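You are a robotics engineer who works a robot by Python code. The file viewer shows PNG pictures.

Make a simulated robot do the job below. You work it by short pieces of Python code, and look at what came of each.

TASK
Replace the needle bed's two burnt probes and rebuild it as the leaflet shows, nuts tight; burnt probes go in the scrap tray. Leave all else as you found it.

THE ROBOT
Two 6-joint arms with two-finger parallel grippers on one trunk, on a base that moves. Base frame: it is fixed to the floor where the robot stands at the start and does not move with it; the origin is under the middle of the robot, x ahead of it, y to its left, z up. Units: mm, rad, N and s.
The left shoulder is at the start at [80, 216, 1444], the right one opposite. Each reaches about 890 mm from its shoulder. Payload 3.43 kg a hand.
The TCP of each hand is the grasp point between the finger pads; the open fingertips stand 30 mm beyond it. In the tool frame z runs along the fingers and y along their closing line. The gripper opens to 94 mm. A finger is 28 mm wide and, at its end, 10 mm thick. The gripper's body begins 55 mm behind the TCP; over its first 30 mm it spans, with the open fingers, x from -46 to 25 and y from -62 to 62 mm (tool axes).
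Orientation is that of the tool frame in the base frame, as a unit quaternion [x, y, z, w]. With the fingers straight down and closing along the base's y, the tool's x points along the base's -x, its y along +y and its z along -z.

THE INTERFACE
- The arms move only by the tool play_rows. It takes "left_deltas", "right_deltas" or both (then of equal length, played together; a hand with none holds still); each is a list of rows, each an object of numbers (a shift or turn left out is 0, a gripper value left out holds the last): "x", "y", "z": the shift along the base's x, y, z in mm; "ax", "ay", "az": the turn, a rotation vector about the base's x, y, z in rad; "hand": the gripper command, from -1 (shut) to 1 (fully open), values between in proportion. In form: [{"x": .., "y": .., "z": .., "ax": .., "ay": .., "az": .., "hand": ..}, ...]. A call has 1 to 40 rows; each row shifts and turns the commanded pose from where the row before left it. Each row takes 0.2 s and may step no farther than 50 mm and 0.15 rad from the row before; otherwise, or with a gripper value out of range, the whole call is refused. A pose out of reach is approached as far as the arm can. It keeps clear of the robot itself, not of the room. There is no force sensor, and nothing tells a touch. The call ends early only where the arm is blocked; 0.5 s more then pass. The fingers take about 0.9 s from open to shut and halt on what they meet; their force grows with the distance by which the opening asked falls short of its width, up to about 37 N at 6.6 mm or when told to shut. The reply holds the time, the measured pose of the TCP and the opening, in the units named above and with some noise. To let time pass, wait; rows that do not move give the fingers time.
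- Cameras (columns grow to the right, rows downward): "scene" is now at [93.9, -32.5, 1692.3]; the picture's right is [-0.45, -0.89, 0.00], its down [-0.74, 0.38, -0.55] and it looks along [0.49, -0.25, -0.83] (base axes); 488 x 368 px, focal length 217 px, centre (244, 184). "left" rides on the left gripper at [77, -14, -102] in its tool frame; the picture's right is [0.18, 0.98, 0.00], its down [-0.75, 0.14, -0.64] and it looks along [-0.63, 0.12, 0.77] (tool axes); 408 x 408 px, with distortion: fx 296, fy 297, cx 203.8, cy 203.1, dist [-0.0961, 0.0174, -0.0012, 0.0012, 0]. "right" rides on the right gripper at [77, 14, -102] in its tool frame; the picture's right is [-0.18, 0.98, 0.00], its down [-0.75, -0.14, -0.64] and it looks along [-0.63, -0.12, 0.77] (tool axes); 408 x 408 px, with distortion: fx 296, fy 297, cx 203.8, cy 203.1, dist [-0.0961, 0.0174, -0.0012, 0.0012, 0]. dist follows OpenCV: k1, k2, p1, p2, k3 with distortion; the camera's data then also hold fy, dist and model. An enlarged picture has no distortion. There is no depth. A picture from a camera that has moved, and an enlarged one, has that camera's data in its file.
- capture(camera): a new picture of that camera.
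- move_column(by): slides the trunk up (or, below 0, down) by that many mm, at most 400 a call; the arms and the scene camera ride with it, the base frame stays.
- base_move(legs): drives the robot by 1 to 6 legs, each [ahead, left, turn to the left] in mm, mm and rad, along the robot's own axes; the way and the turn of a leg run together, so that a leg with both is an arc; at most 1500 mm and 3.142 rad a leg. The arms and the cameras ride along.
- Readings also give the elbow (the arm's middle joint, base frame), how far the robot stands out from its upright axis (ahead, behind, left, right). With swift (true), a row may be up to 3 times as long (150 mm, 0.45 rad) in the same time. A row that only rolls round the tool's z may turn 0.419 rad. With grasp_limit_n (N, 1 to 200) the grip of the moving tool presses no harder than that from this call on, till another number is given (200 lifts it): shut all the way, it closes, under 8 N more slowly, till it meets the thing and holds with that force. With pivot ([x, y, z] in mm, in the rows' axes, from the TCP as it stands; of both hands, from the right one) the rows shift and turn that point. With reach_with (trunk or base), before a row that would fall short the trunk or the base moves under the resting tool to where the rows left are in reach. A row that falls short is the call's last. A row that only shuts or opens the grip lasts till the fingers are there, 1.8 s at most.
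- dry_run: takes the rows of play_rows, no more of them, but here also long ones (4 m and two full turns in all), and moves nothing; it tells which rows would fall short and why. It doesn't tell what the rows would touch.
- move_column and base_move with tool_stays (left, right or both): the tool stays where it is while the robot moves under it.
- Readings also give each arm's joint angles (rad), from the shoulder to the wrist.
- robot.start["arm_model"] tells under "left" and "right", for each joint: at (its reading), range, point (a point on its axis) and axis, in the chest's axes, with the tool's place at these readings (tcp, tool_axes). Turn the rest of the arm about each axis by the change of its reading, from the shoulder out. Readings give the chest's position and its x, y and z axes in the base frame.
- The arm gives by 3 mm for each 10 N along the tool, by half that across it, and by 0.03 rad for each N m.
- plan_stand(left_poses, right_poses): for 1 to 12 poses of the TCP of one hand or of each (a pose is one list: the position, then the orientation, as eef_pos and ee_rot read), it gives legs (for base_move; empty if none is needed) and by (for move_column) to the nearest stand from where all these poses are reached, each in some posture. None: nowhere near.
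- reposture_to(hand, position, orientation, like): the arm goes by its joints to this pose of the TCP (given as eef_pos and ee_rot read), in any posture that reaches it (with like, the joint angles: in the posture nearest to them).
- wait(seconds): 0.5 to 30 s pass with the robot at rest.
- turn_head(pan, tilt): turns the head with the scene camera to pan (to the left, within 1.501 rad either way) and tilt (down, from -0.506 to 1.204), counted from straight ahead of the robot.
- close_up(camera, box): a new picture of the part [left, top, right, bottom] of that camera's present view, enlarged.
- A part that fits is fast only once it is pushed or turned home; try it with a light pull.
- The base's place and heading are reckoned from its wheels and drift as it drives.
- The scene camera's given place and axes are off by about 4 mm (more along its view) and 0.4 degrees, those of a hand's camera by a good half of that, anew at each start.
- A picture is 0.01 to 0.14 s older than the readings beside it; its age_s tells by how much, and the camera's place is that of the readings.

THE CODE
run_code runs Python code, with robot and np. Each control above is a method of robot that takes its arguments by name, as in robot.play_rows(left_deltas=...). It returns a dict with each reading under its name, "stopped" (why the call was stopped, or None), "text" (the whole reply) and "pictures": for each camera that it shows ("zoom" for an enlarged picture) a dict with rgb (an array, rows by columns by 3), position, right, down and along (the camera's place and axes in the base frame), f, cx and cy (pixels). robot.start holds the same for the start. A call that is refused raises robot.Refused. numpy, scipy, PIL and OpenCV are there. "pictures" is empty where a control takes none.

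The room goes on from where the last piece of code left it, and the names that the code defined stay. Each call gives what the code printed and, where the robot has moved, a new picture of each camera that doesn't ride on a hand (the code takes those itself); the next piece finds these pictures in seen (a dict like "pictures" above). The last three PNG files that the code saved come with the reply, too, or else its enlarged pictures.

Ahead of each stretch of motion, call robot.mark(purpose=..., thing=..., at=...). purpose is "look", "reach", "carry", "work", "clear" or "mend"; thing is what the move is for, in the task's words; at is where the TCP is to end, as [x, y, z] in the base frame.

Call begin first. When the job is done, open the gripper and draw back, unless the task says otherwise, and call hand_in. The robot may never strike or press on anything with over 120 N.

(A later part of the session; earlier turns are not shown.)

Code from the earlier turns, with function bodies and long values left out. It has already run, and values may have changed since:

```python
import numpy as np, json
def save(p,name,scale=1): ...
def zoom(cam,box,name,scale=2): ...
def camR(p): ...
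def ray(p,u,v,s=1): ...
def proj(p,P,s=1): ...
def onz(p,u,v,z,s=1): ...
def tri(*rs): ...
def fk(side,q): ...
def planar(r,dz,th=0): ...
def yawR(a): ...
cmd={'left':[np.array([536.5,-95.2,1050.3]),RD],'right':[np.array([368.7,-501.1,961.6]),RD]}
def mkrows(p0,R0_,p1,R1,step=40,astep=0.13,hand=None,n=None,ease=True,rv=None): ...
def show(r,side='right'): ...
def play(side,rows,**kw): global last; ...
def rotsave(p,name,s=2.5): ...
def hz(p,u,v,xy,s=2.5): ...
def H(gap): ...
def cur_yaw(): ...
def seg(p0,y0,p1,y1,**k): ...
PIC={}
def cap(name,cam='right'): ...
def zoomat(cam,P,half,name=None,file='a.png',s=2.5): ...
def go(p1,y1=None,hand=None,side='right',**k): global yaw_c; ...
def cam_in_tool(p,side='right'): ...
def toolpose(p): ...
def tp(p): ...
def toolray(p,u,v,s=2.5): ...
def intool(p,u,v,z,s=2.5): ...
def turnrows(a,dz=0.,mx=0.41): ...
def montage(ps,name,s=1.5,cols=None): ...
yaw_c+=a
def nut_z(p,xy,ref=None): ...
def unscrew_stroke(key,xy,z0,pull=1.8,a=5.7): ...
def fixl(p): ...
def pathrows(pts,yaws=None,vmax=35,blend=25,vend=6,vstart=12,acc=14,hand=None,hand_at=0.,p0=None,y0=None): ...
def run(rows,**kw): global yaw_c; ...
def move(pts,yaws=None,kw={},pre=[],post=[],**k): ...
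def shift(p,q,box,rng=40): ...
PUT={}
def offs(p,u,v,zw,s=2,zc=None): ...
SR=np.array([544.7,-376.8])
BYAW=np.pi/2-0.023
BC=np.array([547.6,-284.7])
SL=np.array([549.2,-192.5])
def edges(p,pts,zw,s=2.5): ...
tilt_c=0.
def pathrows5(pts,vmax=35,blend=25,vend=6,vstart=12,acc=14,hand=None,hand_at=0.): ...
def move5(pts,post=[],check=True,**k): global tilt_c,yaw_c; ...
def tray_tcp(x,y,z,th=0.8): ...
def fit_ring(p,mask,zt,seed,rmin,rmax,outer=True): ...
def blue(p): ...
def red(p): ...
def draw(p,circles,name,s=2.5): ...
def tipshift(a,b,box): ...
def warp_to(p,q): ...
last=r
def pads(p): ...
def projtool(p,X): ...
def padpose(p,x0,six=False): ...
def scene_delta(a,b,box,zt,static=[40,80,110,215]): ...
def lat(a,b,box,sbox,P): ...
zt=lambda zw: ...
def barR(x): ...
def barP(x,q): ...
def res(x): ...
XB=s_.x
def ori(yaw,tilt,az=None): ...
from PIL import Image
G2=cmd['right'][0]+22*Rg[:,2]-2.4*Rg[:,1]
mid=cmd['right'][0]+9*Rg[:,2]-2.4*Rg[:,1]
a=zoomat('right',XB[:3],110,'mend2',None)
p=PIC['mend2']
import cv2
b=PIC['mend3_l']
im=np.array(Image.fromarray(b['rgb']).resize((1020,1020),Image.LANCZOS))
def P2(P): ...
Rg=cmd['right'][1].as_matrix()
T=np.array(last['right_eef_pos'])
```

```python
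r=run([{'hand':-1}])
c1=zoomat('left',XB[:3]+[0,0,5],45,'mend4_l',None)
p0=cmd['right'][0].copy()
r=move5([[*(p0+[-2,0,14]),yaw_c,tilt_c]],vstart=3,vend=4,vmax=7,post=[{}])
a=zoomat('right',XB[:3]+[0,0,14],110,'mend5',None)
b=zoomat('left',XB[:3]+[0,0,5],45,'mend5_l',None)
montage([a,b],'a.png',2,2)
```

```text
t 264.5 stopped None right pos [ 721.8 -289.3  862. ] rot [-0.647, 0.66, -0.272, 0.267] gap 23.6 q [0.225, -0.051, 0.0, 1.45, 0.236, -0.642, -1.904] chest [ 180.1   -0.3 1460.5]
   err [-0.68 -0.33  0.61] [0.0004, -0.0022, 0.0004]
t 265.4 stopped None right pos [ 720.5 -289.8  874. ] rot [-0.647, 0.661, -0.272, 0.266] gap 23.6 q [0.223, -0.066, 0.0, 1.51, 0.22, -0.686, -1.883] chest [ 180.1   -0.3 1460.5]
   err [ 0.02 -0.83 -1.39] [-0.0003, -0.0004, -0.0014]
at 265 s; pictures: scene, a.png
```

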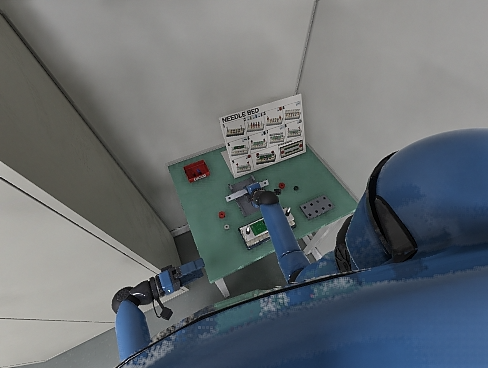

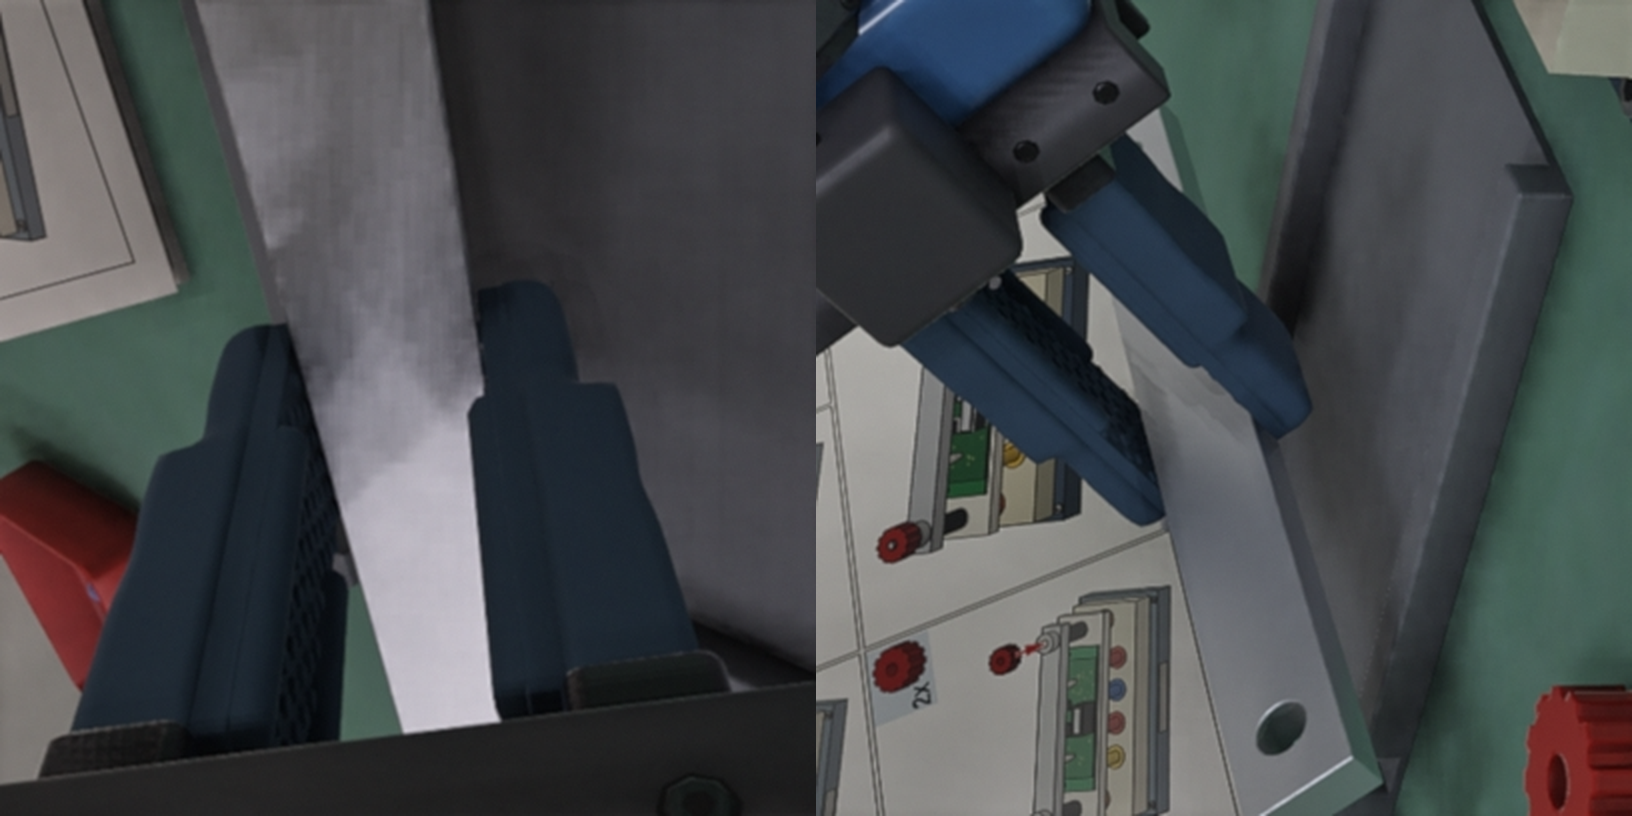

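```python
robot.mark(purpose='mend',thing='bar',at=[680,-288,950])
r=move5([[714,-288.6,915,BYAW,0.35],[680,-288,950,BYAW,0]],vstart=6,vend=6,vmax=14,blend=20,post=[{}])
a=zoomat('right',[680,-288,925],110,'mend6',None)
b=zoomat('left',[680,-270,920],55,'mend6_l',None)
montage([a,b,PIC['bar_g'],PIC['bar_up_lL']],'a.png',1.7,2)
print([k for k in PIC if k.startswith('bar')])
```

```text
t 267.2 stopped None right pos [ 680.7 -287.2  949.3] rot [-0.7, 0.714, 0.0, 0.001] gap 23.6 q [0.175, 0.199, 0.0, 1.62, 0.002, -1.815, -1.721] chest [ 180.6   -0.3 1460.5]
   err [ 0.7  0.8 -0.7] [0.0014, -0.0014, 0.0032]
['bar_above', 'bar_above_z', 'bar_g', 'bar_g_l', 'bar_up', 'bar_up_lL', 'bar_up_lR', 'bar_up_s', 'bar_rest0', 'bar_rest0_l', 'bar_rest1_l', 'bar_rest2_l', 'bar_rest2', 'bar_rest3_l', 'bar_re0', 'bar_re0_l', 'bar_re', 'bar_re_lL', 'bar_re_lR', 'bar_re_s']
at 267 s; pictures: scene, a.png
```

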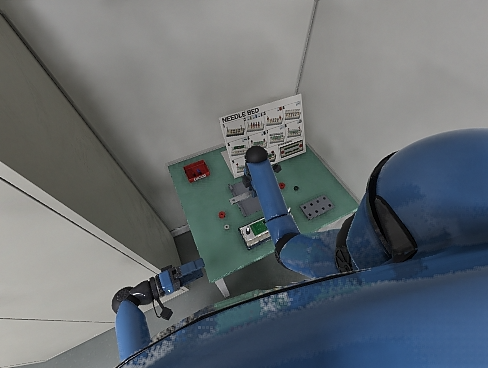

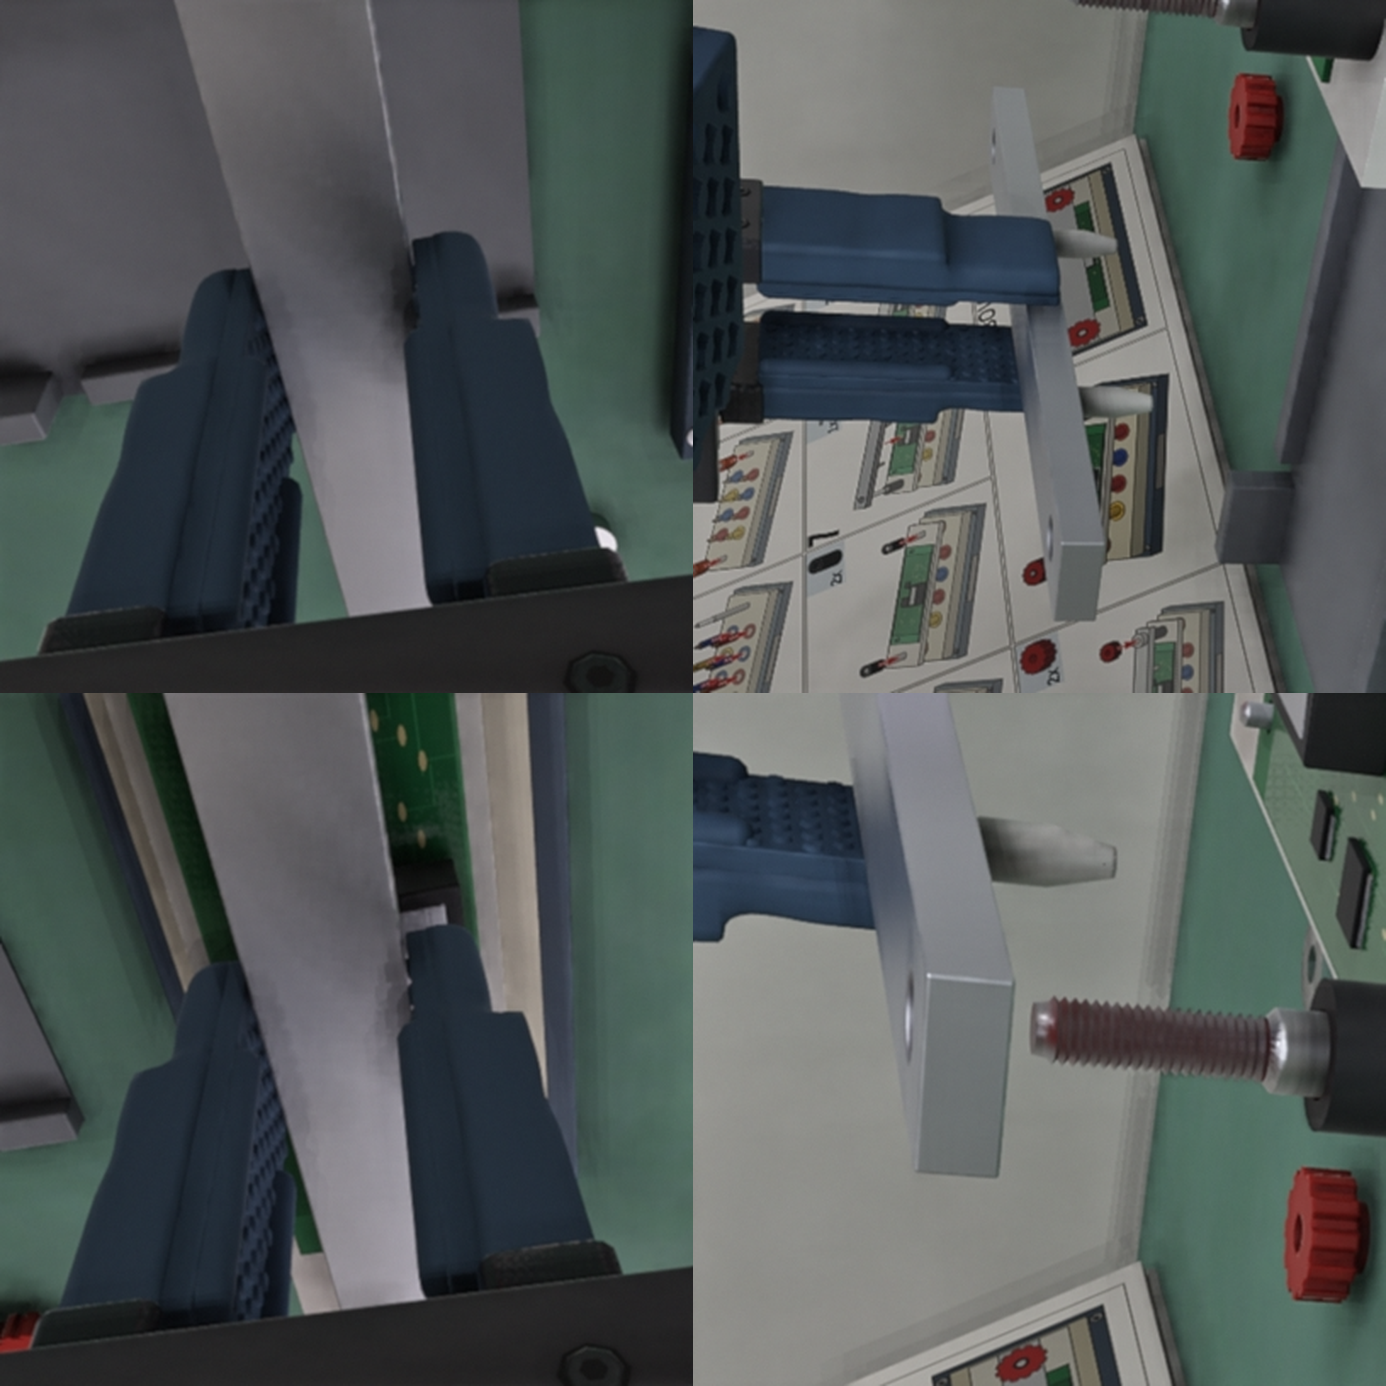

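```python
print(BC,SL,SR)
robot.mark(purpose='carry',thing='bar',at=[547.4,-284.5,932])
r=move([[625,-286.5,982],[547.4,-284.3,977]],yaws=[BYAW,BYAW],vstart=8,vend=4,vmax=20,blend=30,post=[{}])
a=zoomat('left',[*SL,935],35,'bar2_lL',None)
b=zoomat('left',[*SR,935],35,'bar2_lR',None)
s=zoomat('scene',[547,-200,935],41,'bar2_s',None)
montage([a,b,PIC['bar_up_lL'],PIC['bar_up_lR']],'a.png',2,2)
montage([s,PIC['bar_up_s']],'b.png',2,2)
print(scene_delta(PIC['bar_up_s'],s,[195,155,250,195],950))
```

```text
[ 547.6 -284.7] [ 549.2 -192.5] [ 544.7 -376.8]
t 269.3 stopped None right pos [ 547.3 -285.2  976.7] rot [-0.7, 0.714, -0.001, 0.003] gap 23.6 q [0.243, -0.14, 0.0, 2.096, 0.003, -1.953, -1.789] chest [ 180.2   -0.3 1460.5]
   err [-0.1 -0.9 -0.3] [0.0028, -0.0057, 0.0032]
(array([ 1.27, -0.49]), np.float64(0.800556480884552), np.float64(0.9973613023757935))
at 269 s; pictures: scene, a.png, b.png
```

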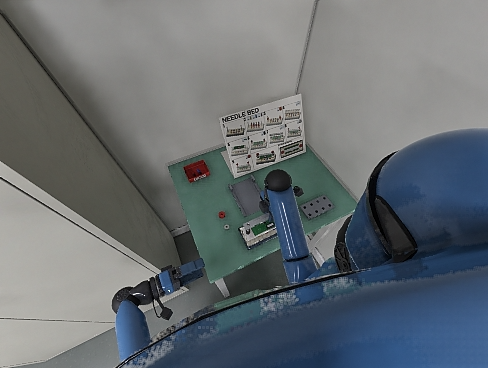

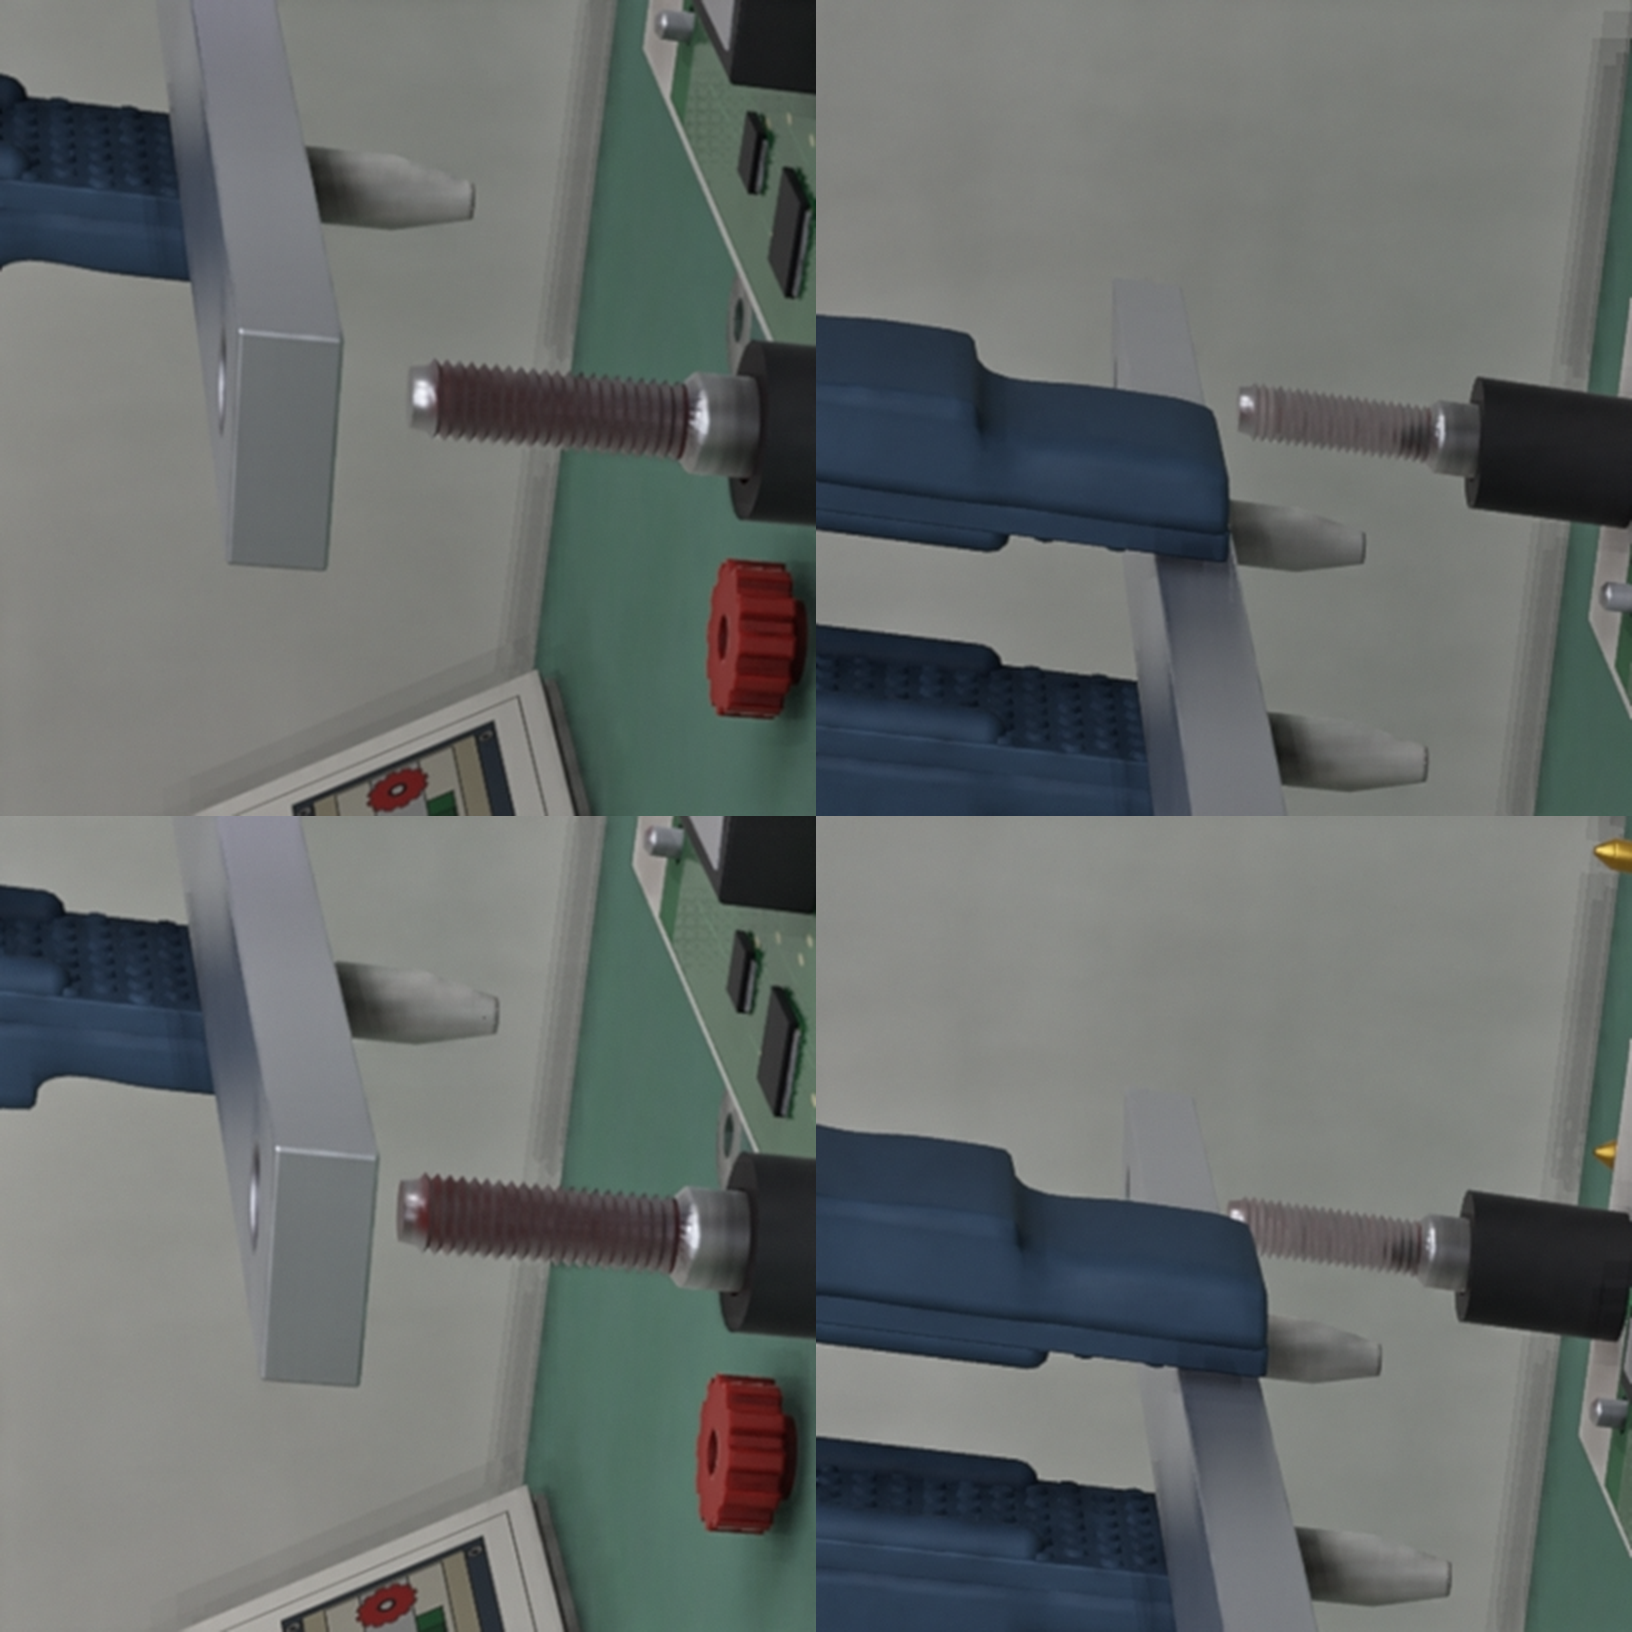

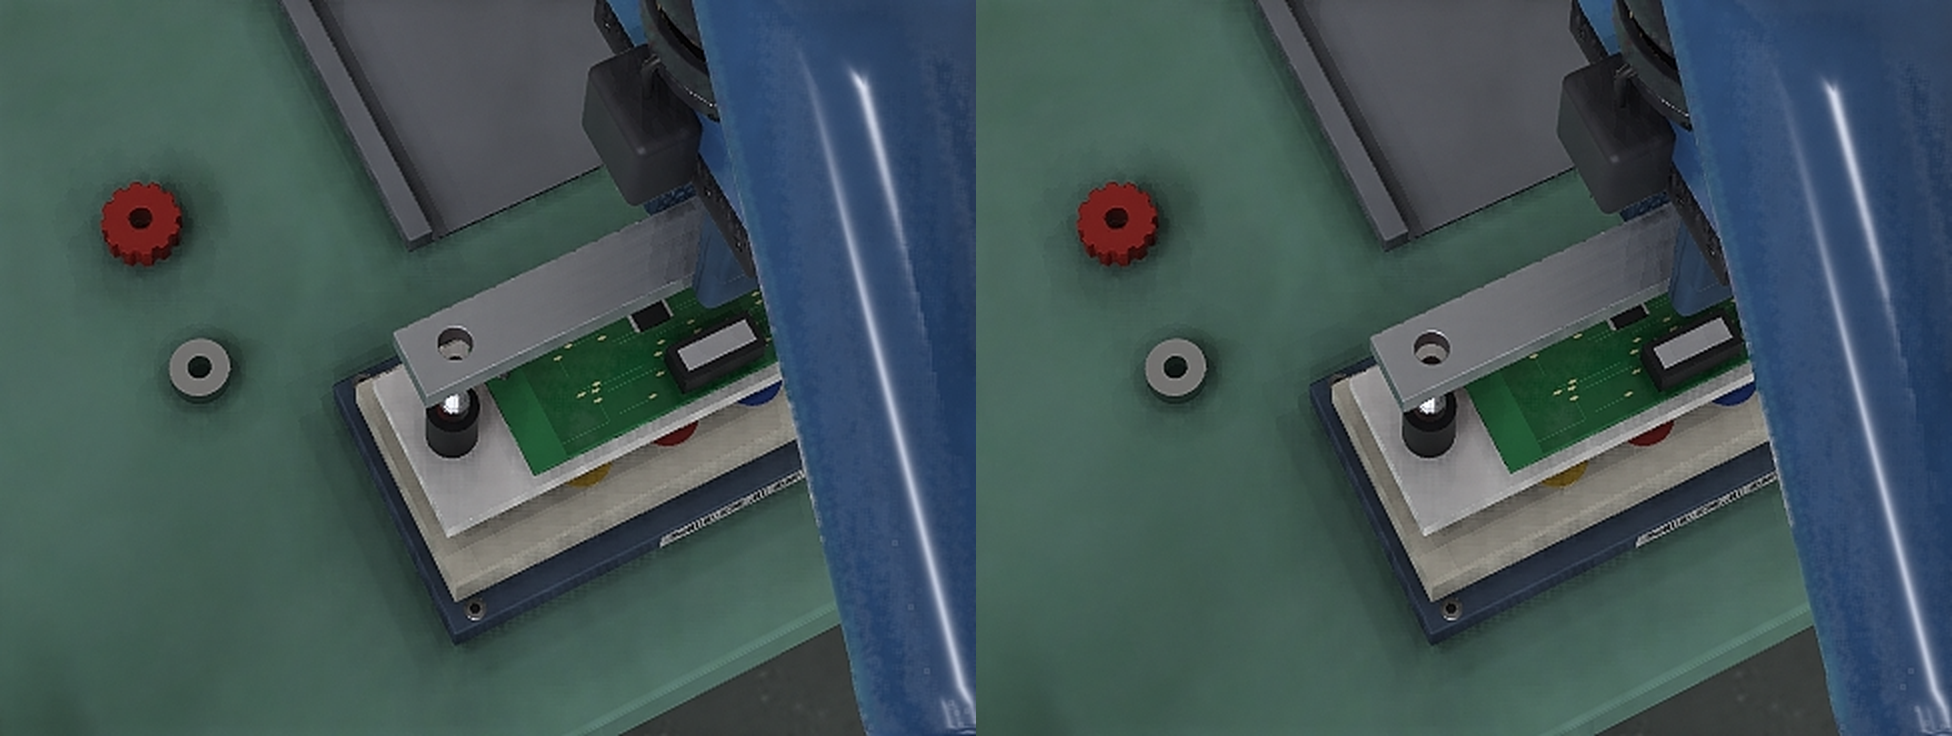

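```python
r=move([[547.25,-284.7,972],[547.25,-284.7,948]],yaws=[BYAW-0.005]*2,vstart=3,vend=3,vmax=6,blend=2,post=[{}])
a=zoomat('left',[*SL,920],35,'bar3_lL',None)
b=zoomat('left',[*SR,920],35,'bar3_lR',None)
montage([a,b],'a.png',2,2)
```

```text
t 270.5 stopped None right pos [ 546.1 -284.5  948.3] rot [-0.696, 0.718, -0.001, 0.001] gap 23.6 q [0.243, -0.159, 0.0, 2.023, 0.002, -1.861, -1.778] chest [ 180.3   -0.4 1460.5]
   err [-1.15  0.2   0.3 ] [-0.0, -0.0028, -0.0031]
at 271 s; pictures: scene, a.png
```

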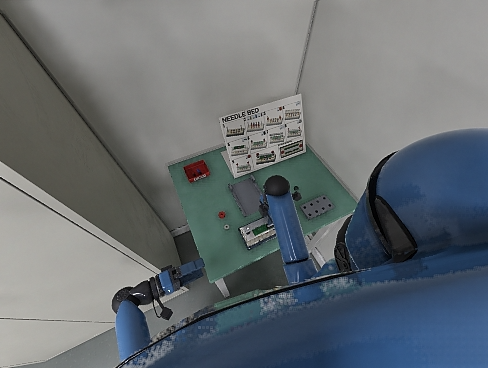

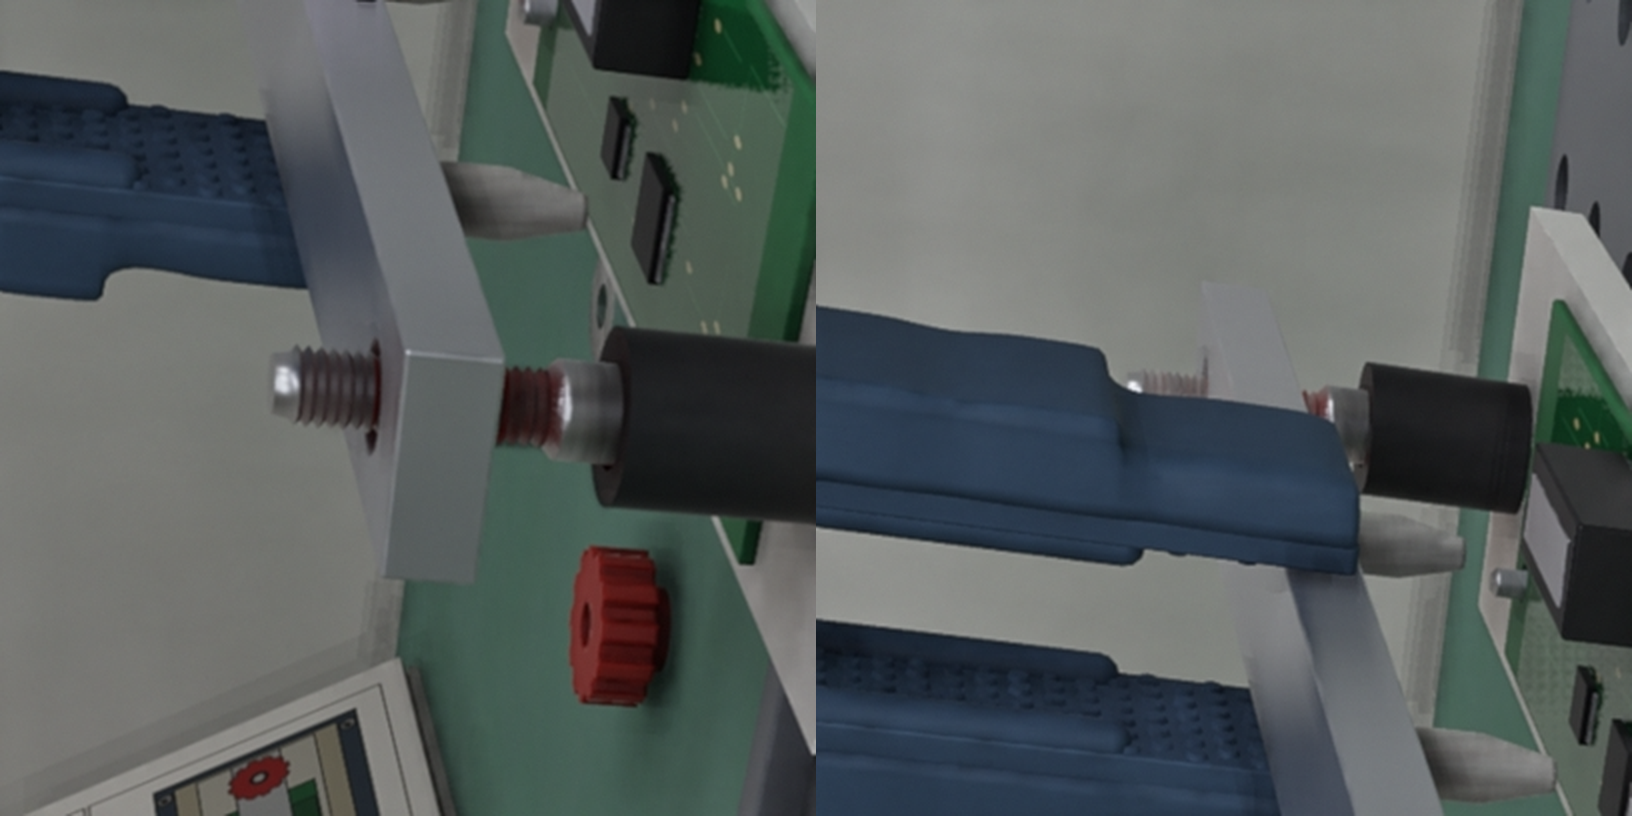

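```python
r=move([[546.8,-284.7,944],[546.8,-284.7,934]],yaws=[BYAW-0.005]*2,vstart=3,vend=2,vmax=4,blend=2,post=[{}])
a=zoomat('left',[*SL,905],35,'bar4_lL',None)
b=zoomat('left',[*SR,905],35,'bar4_lR',None)
montage([a,b],'a.png',2,2)
montage([PIC['bar_g_l']],'b.png',2,1)
```

```text
t 271.6 stopped None right pos [ 546.3 -284.7  933.8] rot [-0.698, 0.716, -0.002, 0.002] gap 23.6 q [0.243, -0.166, 0.0, 1.986, 0.0, -1.813, -1.784] chest [ 180.6   -0.6 1460.5]
   err [-0.5  0.  -0.2] [-0.0001, -0.0057, 0.0025]
at 272 s; pictures: scene, a.png, b.png
```

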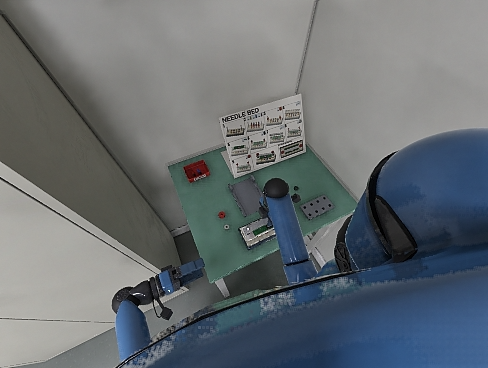

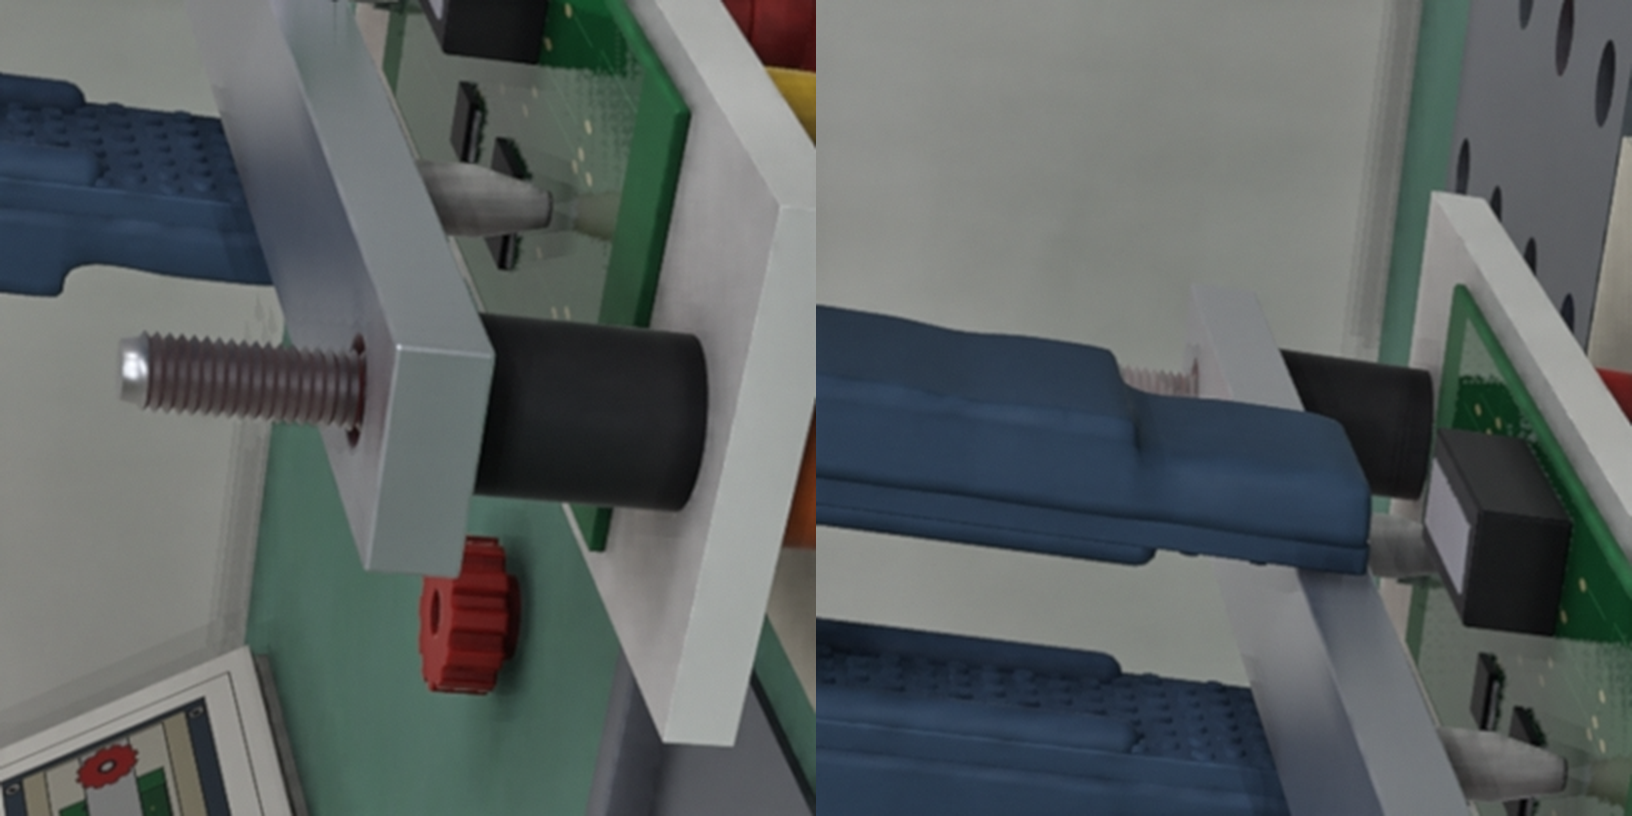

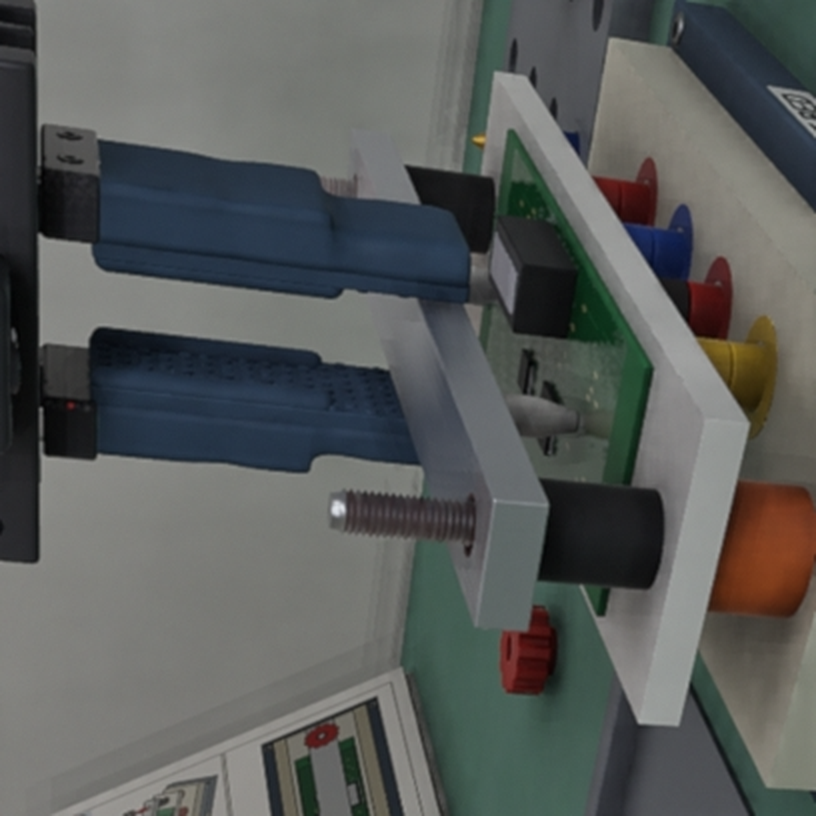

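```python
print({k:(np.round(v['cmd'][0] if isinstance(v['cmd'],(tuple,list)) else v['cmd'],1),v['yaw']) for k,v in PUT.items()})
robot.mark(purpose='clear',thing='bar',at=[548,-280,972])
r=run([{'hand':H(36)}])
robot.mark(purpose='reach',thing='left washer',at=[630,-130,851.3])
r=move([[546.8,-284.7,978],[615,-170,972],[630,-130,930],[630,-130,878]],yaws=[BYAW-0.005,1.55,1.55,1.55],vstart=8,vend=6,vmax=38,blend=[18,35,20],post=[{}])
a=zoomat('right',[630,-130,824],60,'wL_re0',None)
b=zoomat('left',[*SL,905],35,'bar5_lL',None)
c=zoomat('left',[*SR,905],35,'bar5_lR',None)
montage([a,PUT['washL']['pic'],b,c],'a.png',2,2)
```

```text
{'nutR': (array([ 700. , -455. ,  852.3]), 1.4), 'washR': (array([ 660. , -512. ,  851.2]), -1.0), 'nutL': (array([ 690. , -135. ,  852.3]), 2.3), 'washL': (array([ 630. , -130. ,  851.3]), 1.55), 'bar': (array([ 799.5, -290.5,  871.3]), 1.5557963267948967), 'spcL': (array([635. , -72. , 857.5]), 1.5477963267948966), 'spcR': (array([ 630. , -450. ,  856.7]), 1.5477963267948966), 'plate': (array([ 690., -289.,  858.]), 1.5477963267948966)}
t 272.4 stopped None right pos [ 546.5 -284.8  933.5] rot [-0.698, 0.716, 0.002, 0.001] gap 36.0 q [0.243, -0.161, 0.0, 1.979, 0.002, -1.822, -1.785] chest [ 180.2   -0.4 1460.5]
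   err [-0.3 -0.1 -0.5] [0.0043, 0.0014, 0.0025]
t 275.0 stopped None right pos [ 632.4 -130.6  877.8] rot [-0.7, 0.714, 0.0, 0.0] gap 36.0 q [-0.22, 0.068, 0.0, 1.56, 0.0, -1.63, -1.326] chest [ 180.3   -0.2 1460.5]
   err [ 2.4 -0.6 -0.2] [-0.0, 0.0, 0.001]
at 275 s; pictures: scene, a.png
```

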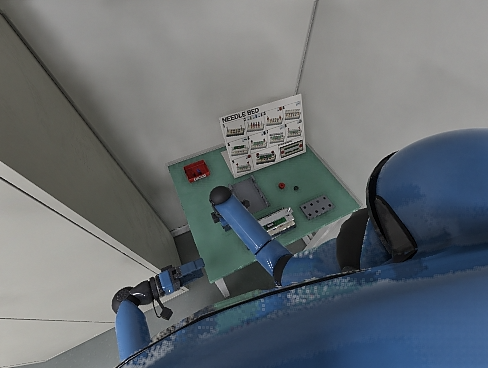

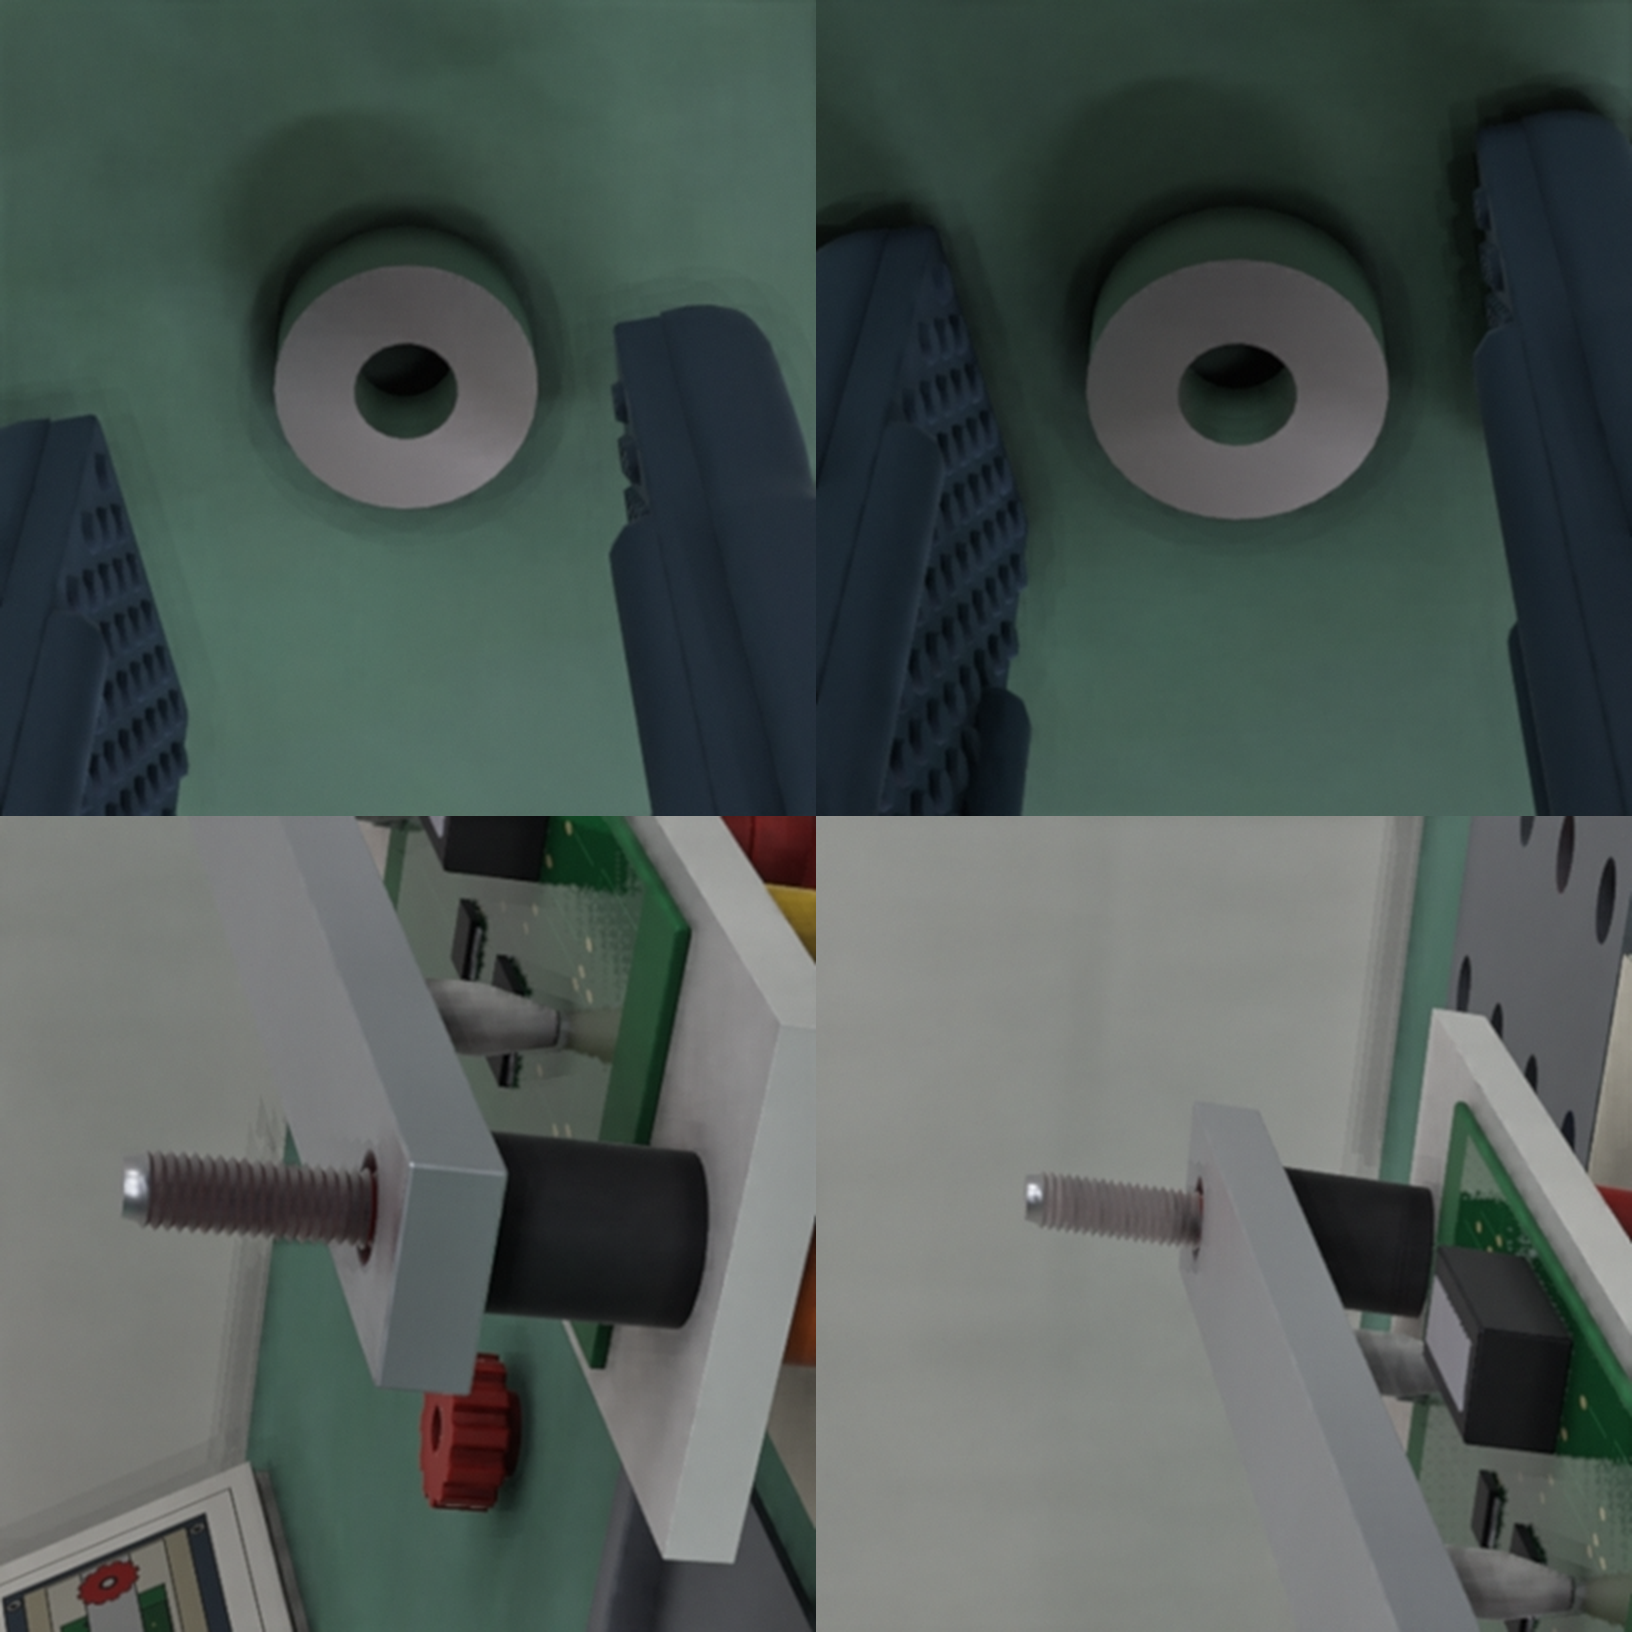

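```python
q1,o1=offs(PIC['wL_re0'],406,391,826); q0,o0=offs(PUT['washL']['pic'],421,394,826)
print(q1,o1,q0,o0)
montage([PIC['wL_up'],PIC['wL_l2']],'a.png',2,2)
for k in ['wL_up','wL_l2','wR_up','wR_l2']: print(k,PIC[k]['cmd'][0],PIC[k]['f'])
```

```text
[1.82 2.12] [-2.16 -1.77] [-0.18  0.14] [-0.13  0.18]
wL_up [ 549.29 -192.39  978.  ] 988.4
wL_l2 [ 549.29 -192.39  978.  ] 1447.3
wR_up [ 544.7 -376.8  977. ] 989.2
wR_l2 [ 544.7 -376.8  977. ] 1580.6
at 275 s; pictures: a.png
```

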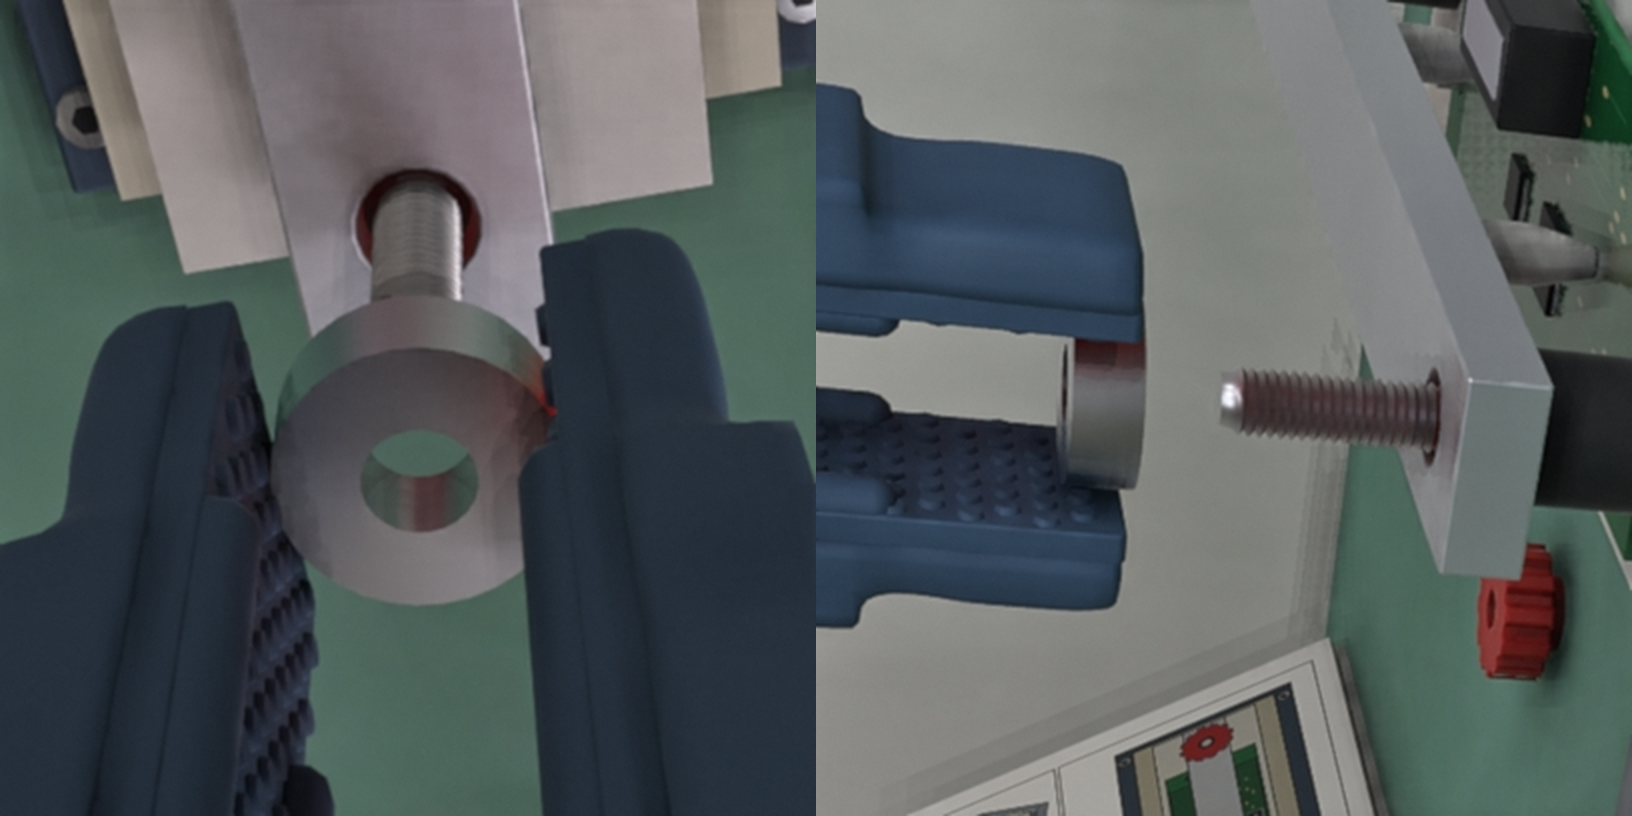

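```python
r=move([[629.3,-130.6,851.4]],yaws=[1.55],vstart=8,vend=3,vmax=12,post=[{}])
a=zoomat('right',[630,-130,824],60,'wL_re1',None)
montage([a,PUT['washL']['pic']],'a.png',2,2)
```

```text
t 276.0 stopped None right pos [ 629.  -130.1  849.7] rot [-0.7, 0.714, 0.0, -0.001] gap 36.0 q [-0.223, 0.072, 0.0, 1.471, 0.0, -1.545, -1.323] chest [ 180.4   -0.2 1460.5]
   err [-0.3  0.5 -1.7] [-0.0014, 0.0014, 0.001]
at 276 s; pictures: scene, a.png
```

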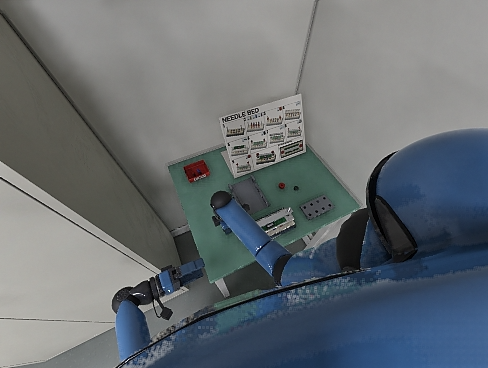

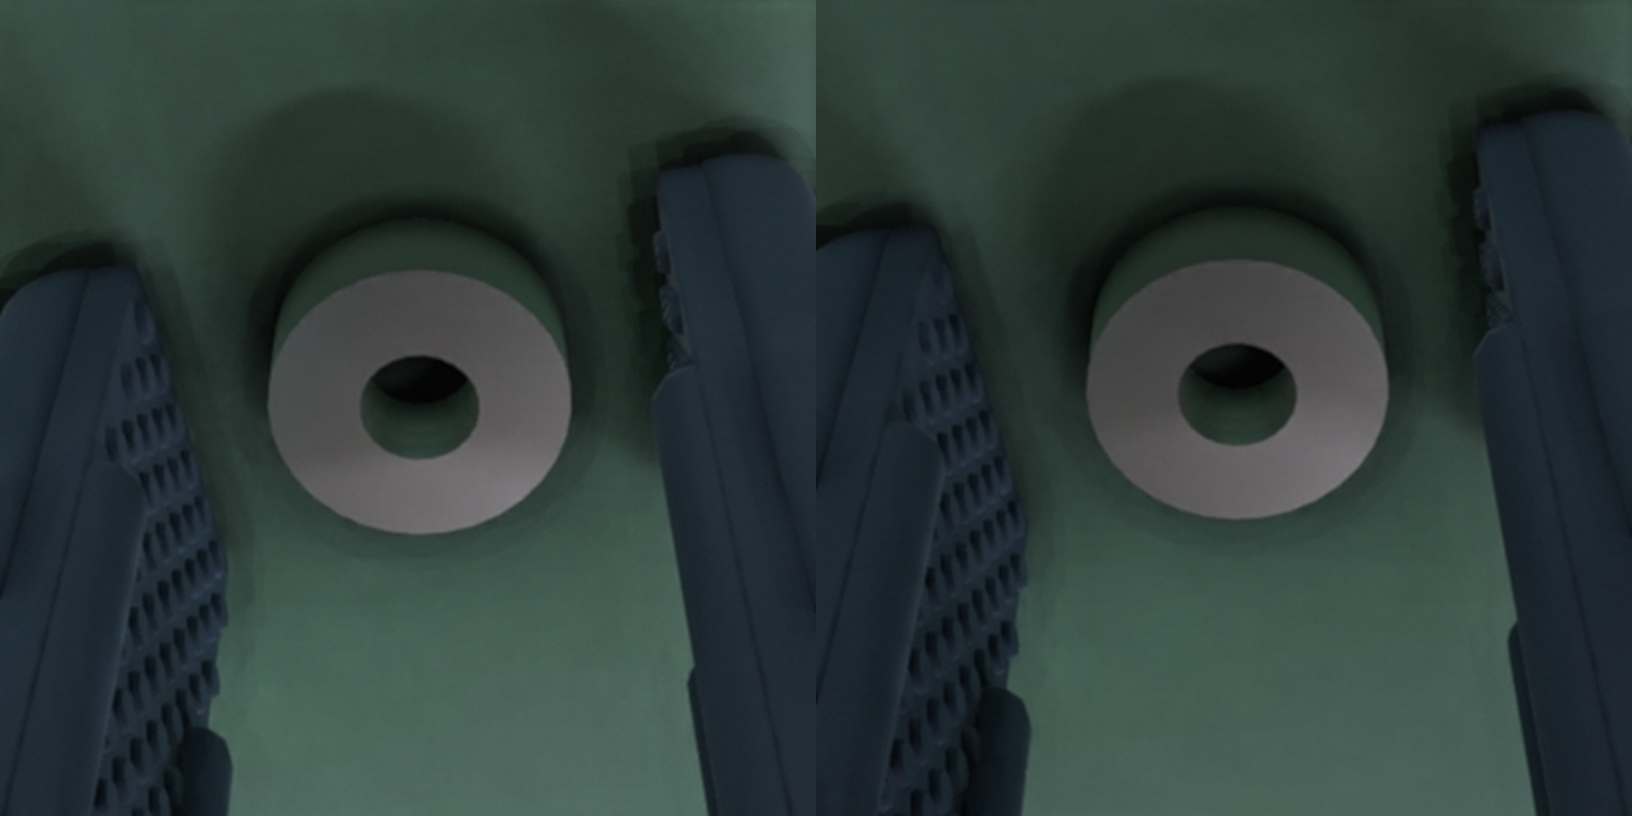

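```python
print(offs(PIC['wL_re1'],420,407,826),offs(PUT['washL']['pic'],421,394,826))
print(PIC['wL_re1']['cx'],PIC['wL_re1']['cy'],PUT['washL']['pic']['cx'],PUT['washL']['pic']['cy'],PIC['wL_re1']['read'],PUT['washL']['pic']['read'])
print(intool(PIC['wL_up'],420,480,23,2),intool(PIC['wL_re1'],420,407,23,2),intool(PUT['washL']['pic'],421,394,23,2))
print(intool(PIC['wL_re1'],658,172,30,2),intool(PUT['washL']['pic'],662,130,30,2))
```

```text
(array([ 2.2 , -0.01]), array([-0.04, -2.2 ])) (array([-0.18,  0.14]), array([-0.13,  0.18]))
213.9 363.8 210.4 343.4 {'right_eef_pos': [629.0, -130.1, 849.7], 'right_ee_rot': [-0.7, 0.714, 0.0, -0.001], 'right_finger_gap': 36.0} {'right_eef_pos': [630.5, -132.0, 849.6], 'right_ee_rot': [-0.701, 0.713, -0.001, 0.002], 'right_finger_gap': 37.9}
[ 2.64  0.07 23.  ] [ 4.25 -0.15 23.  ] [ 1.82 -0.01 23.  ]
[15.75 19.04 30.  ] [15.64 19.78 30.  ]
at 276 s; pictures: none, as the robot has not moved
```

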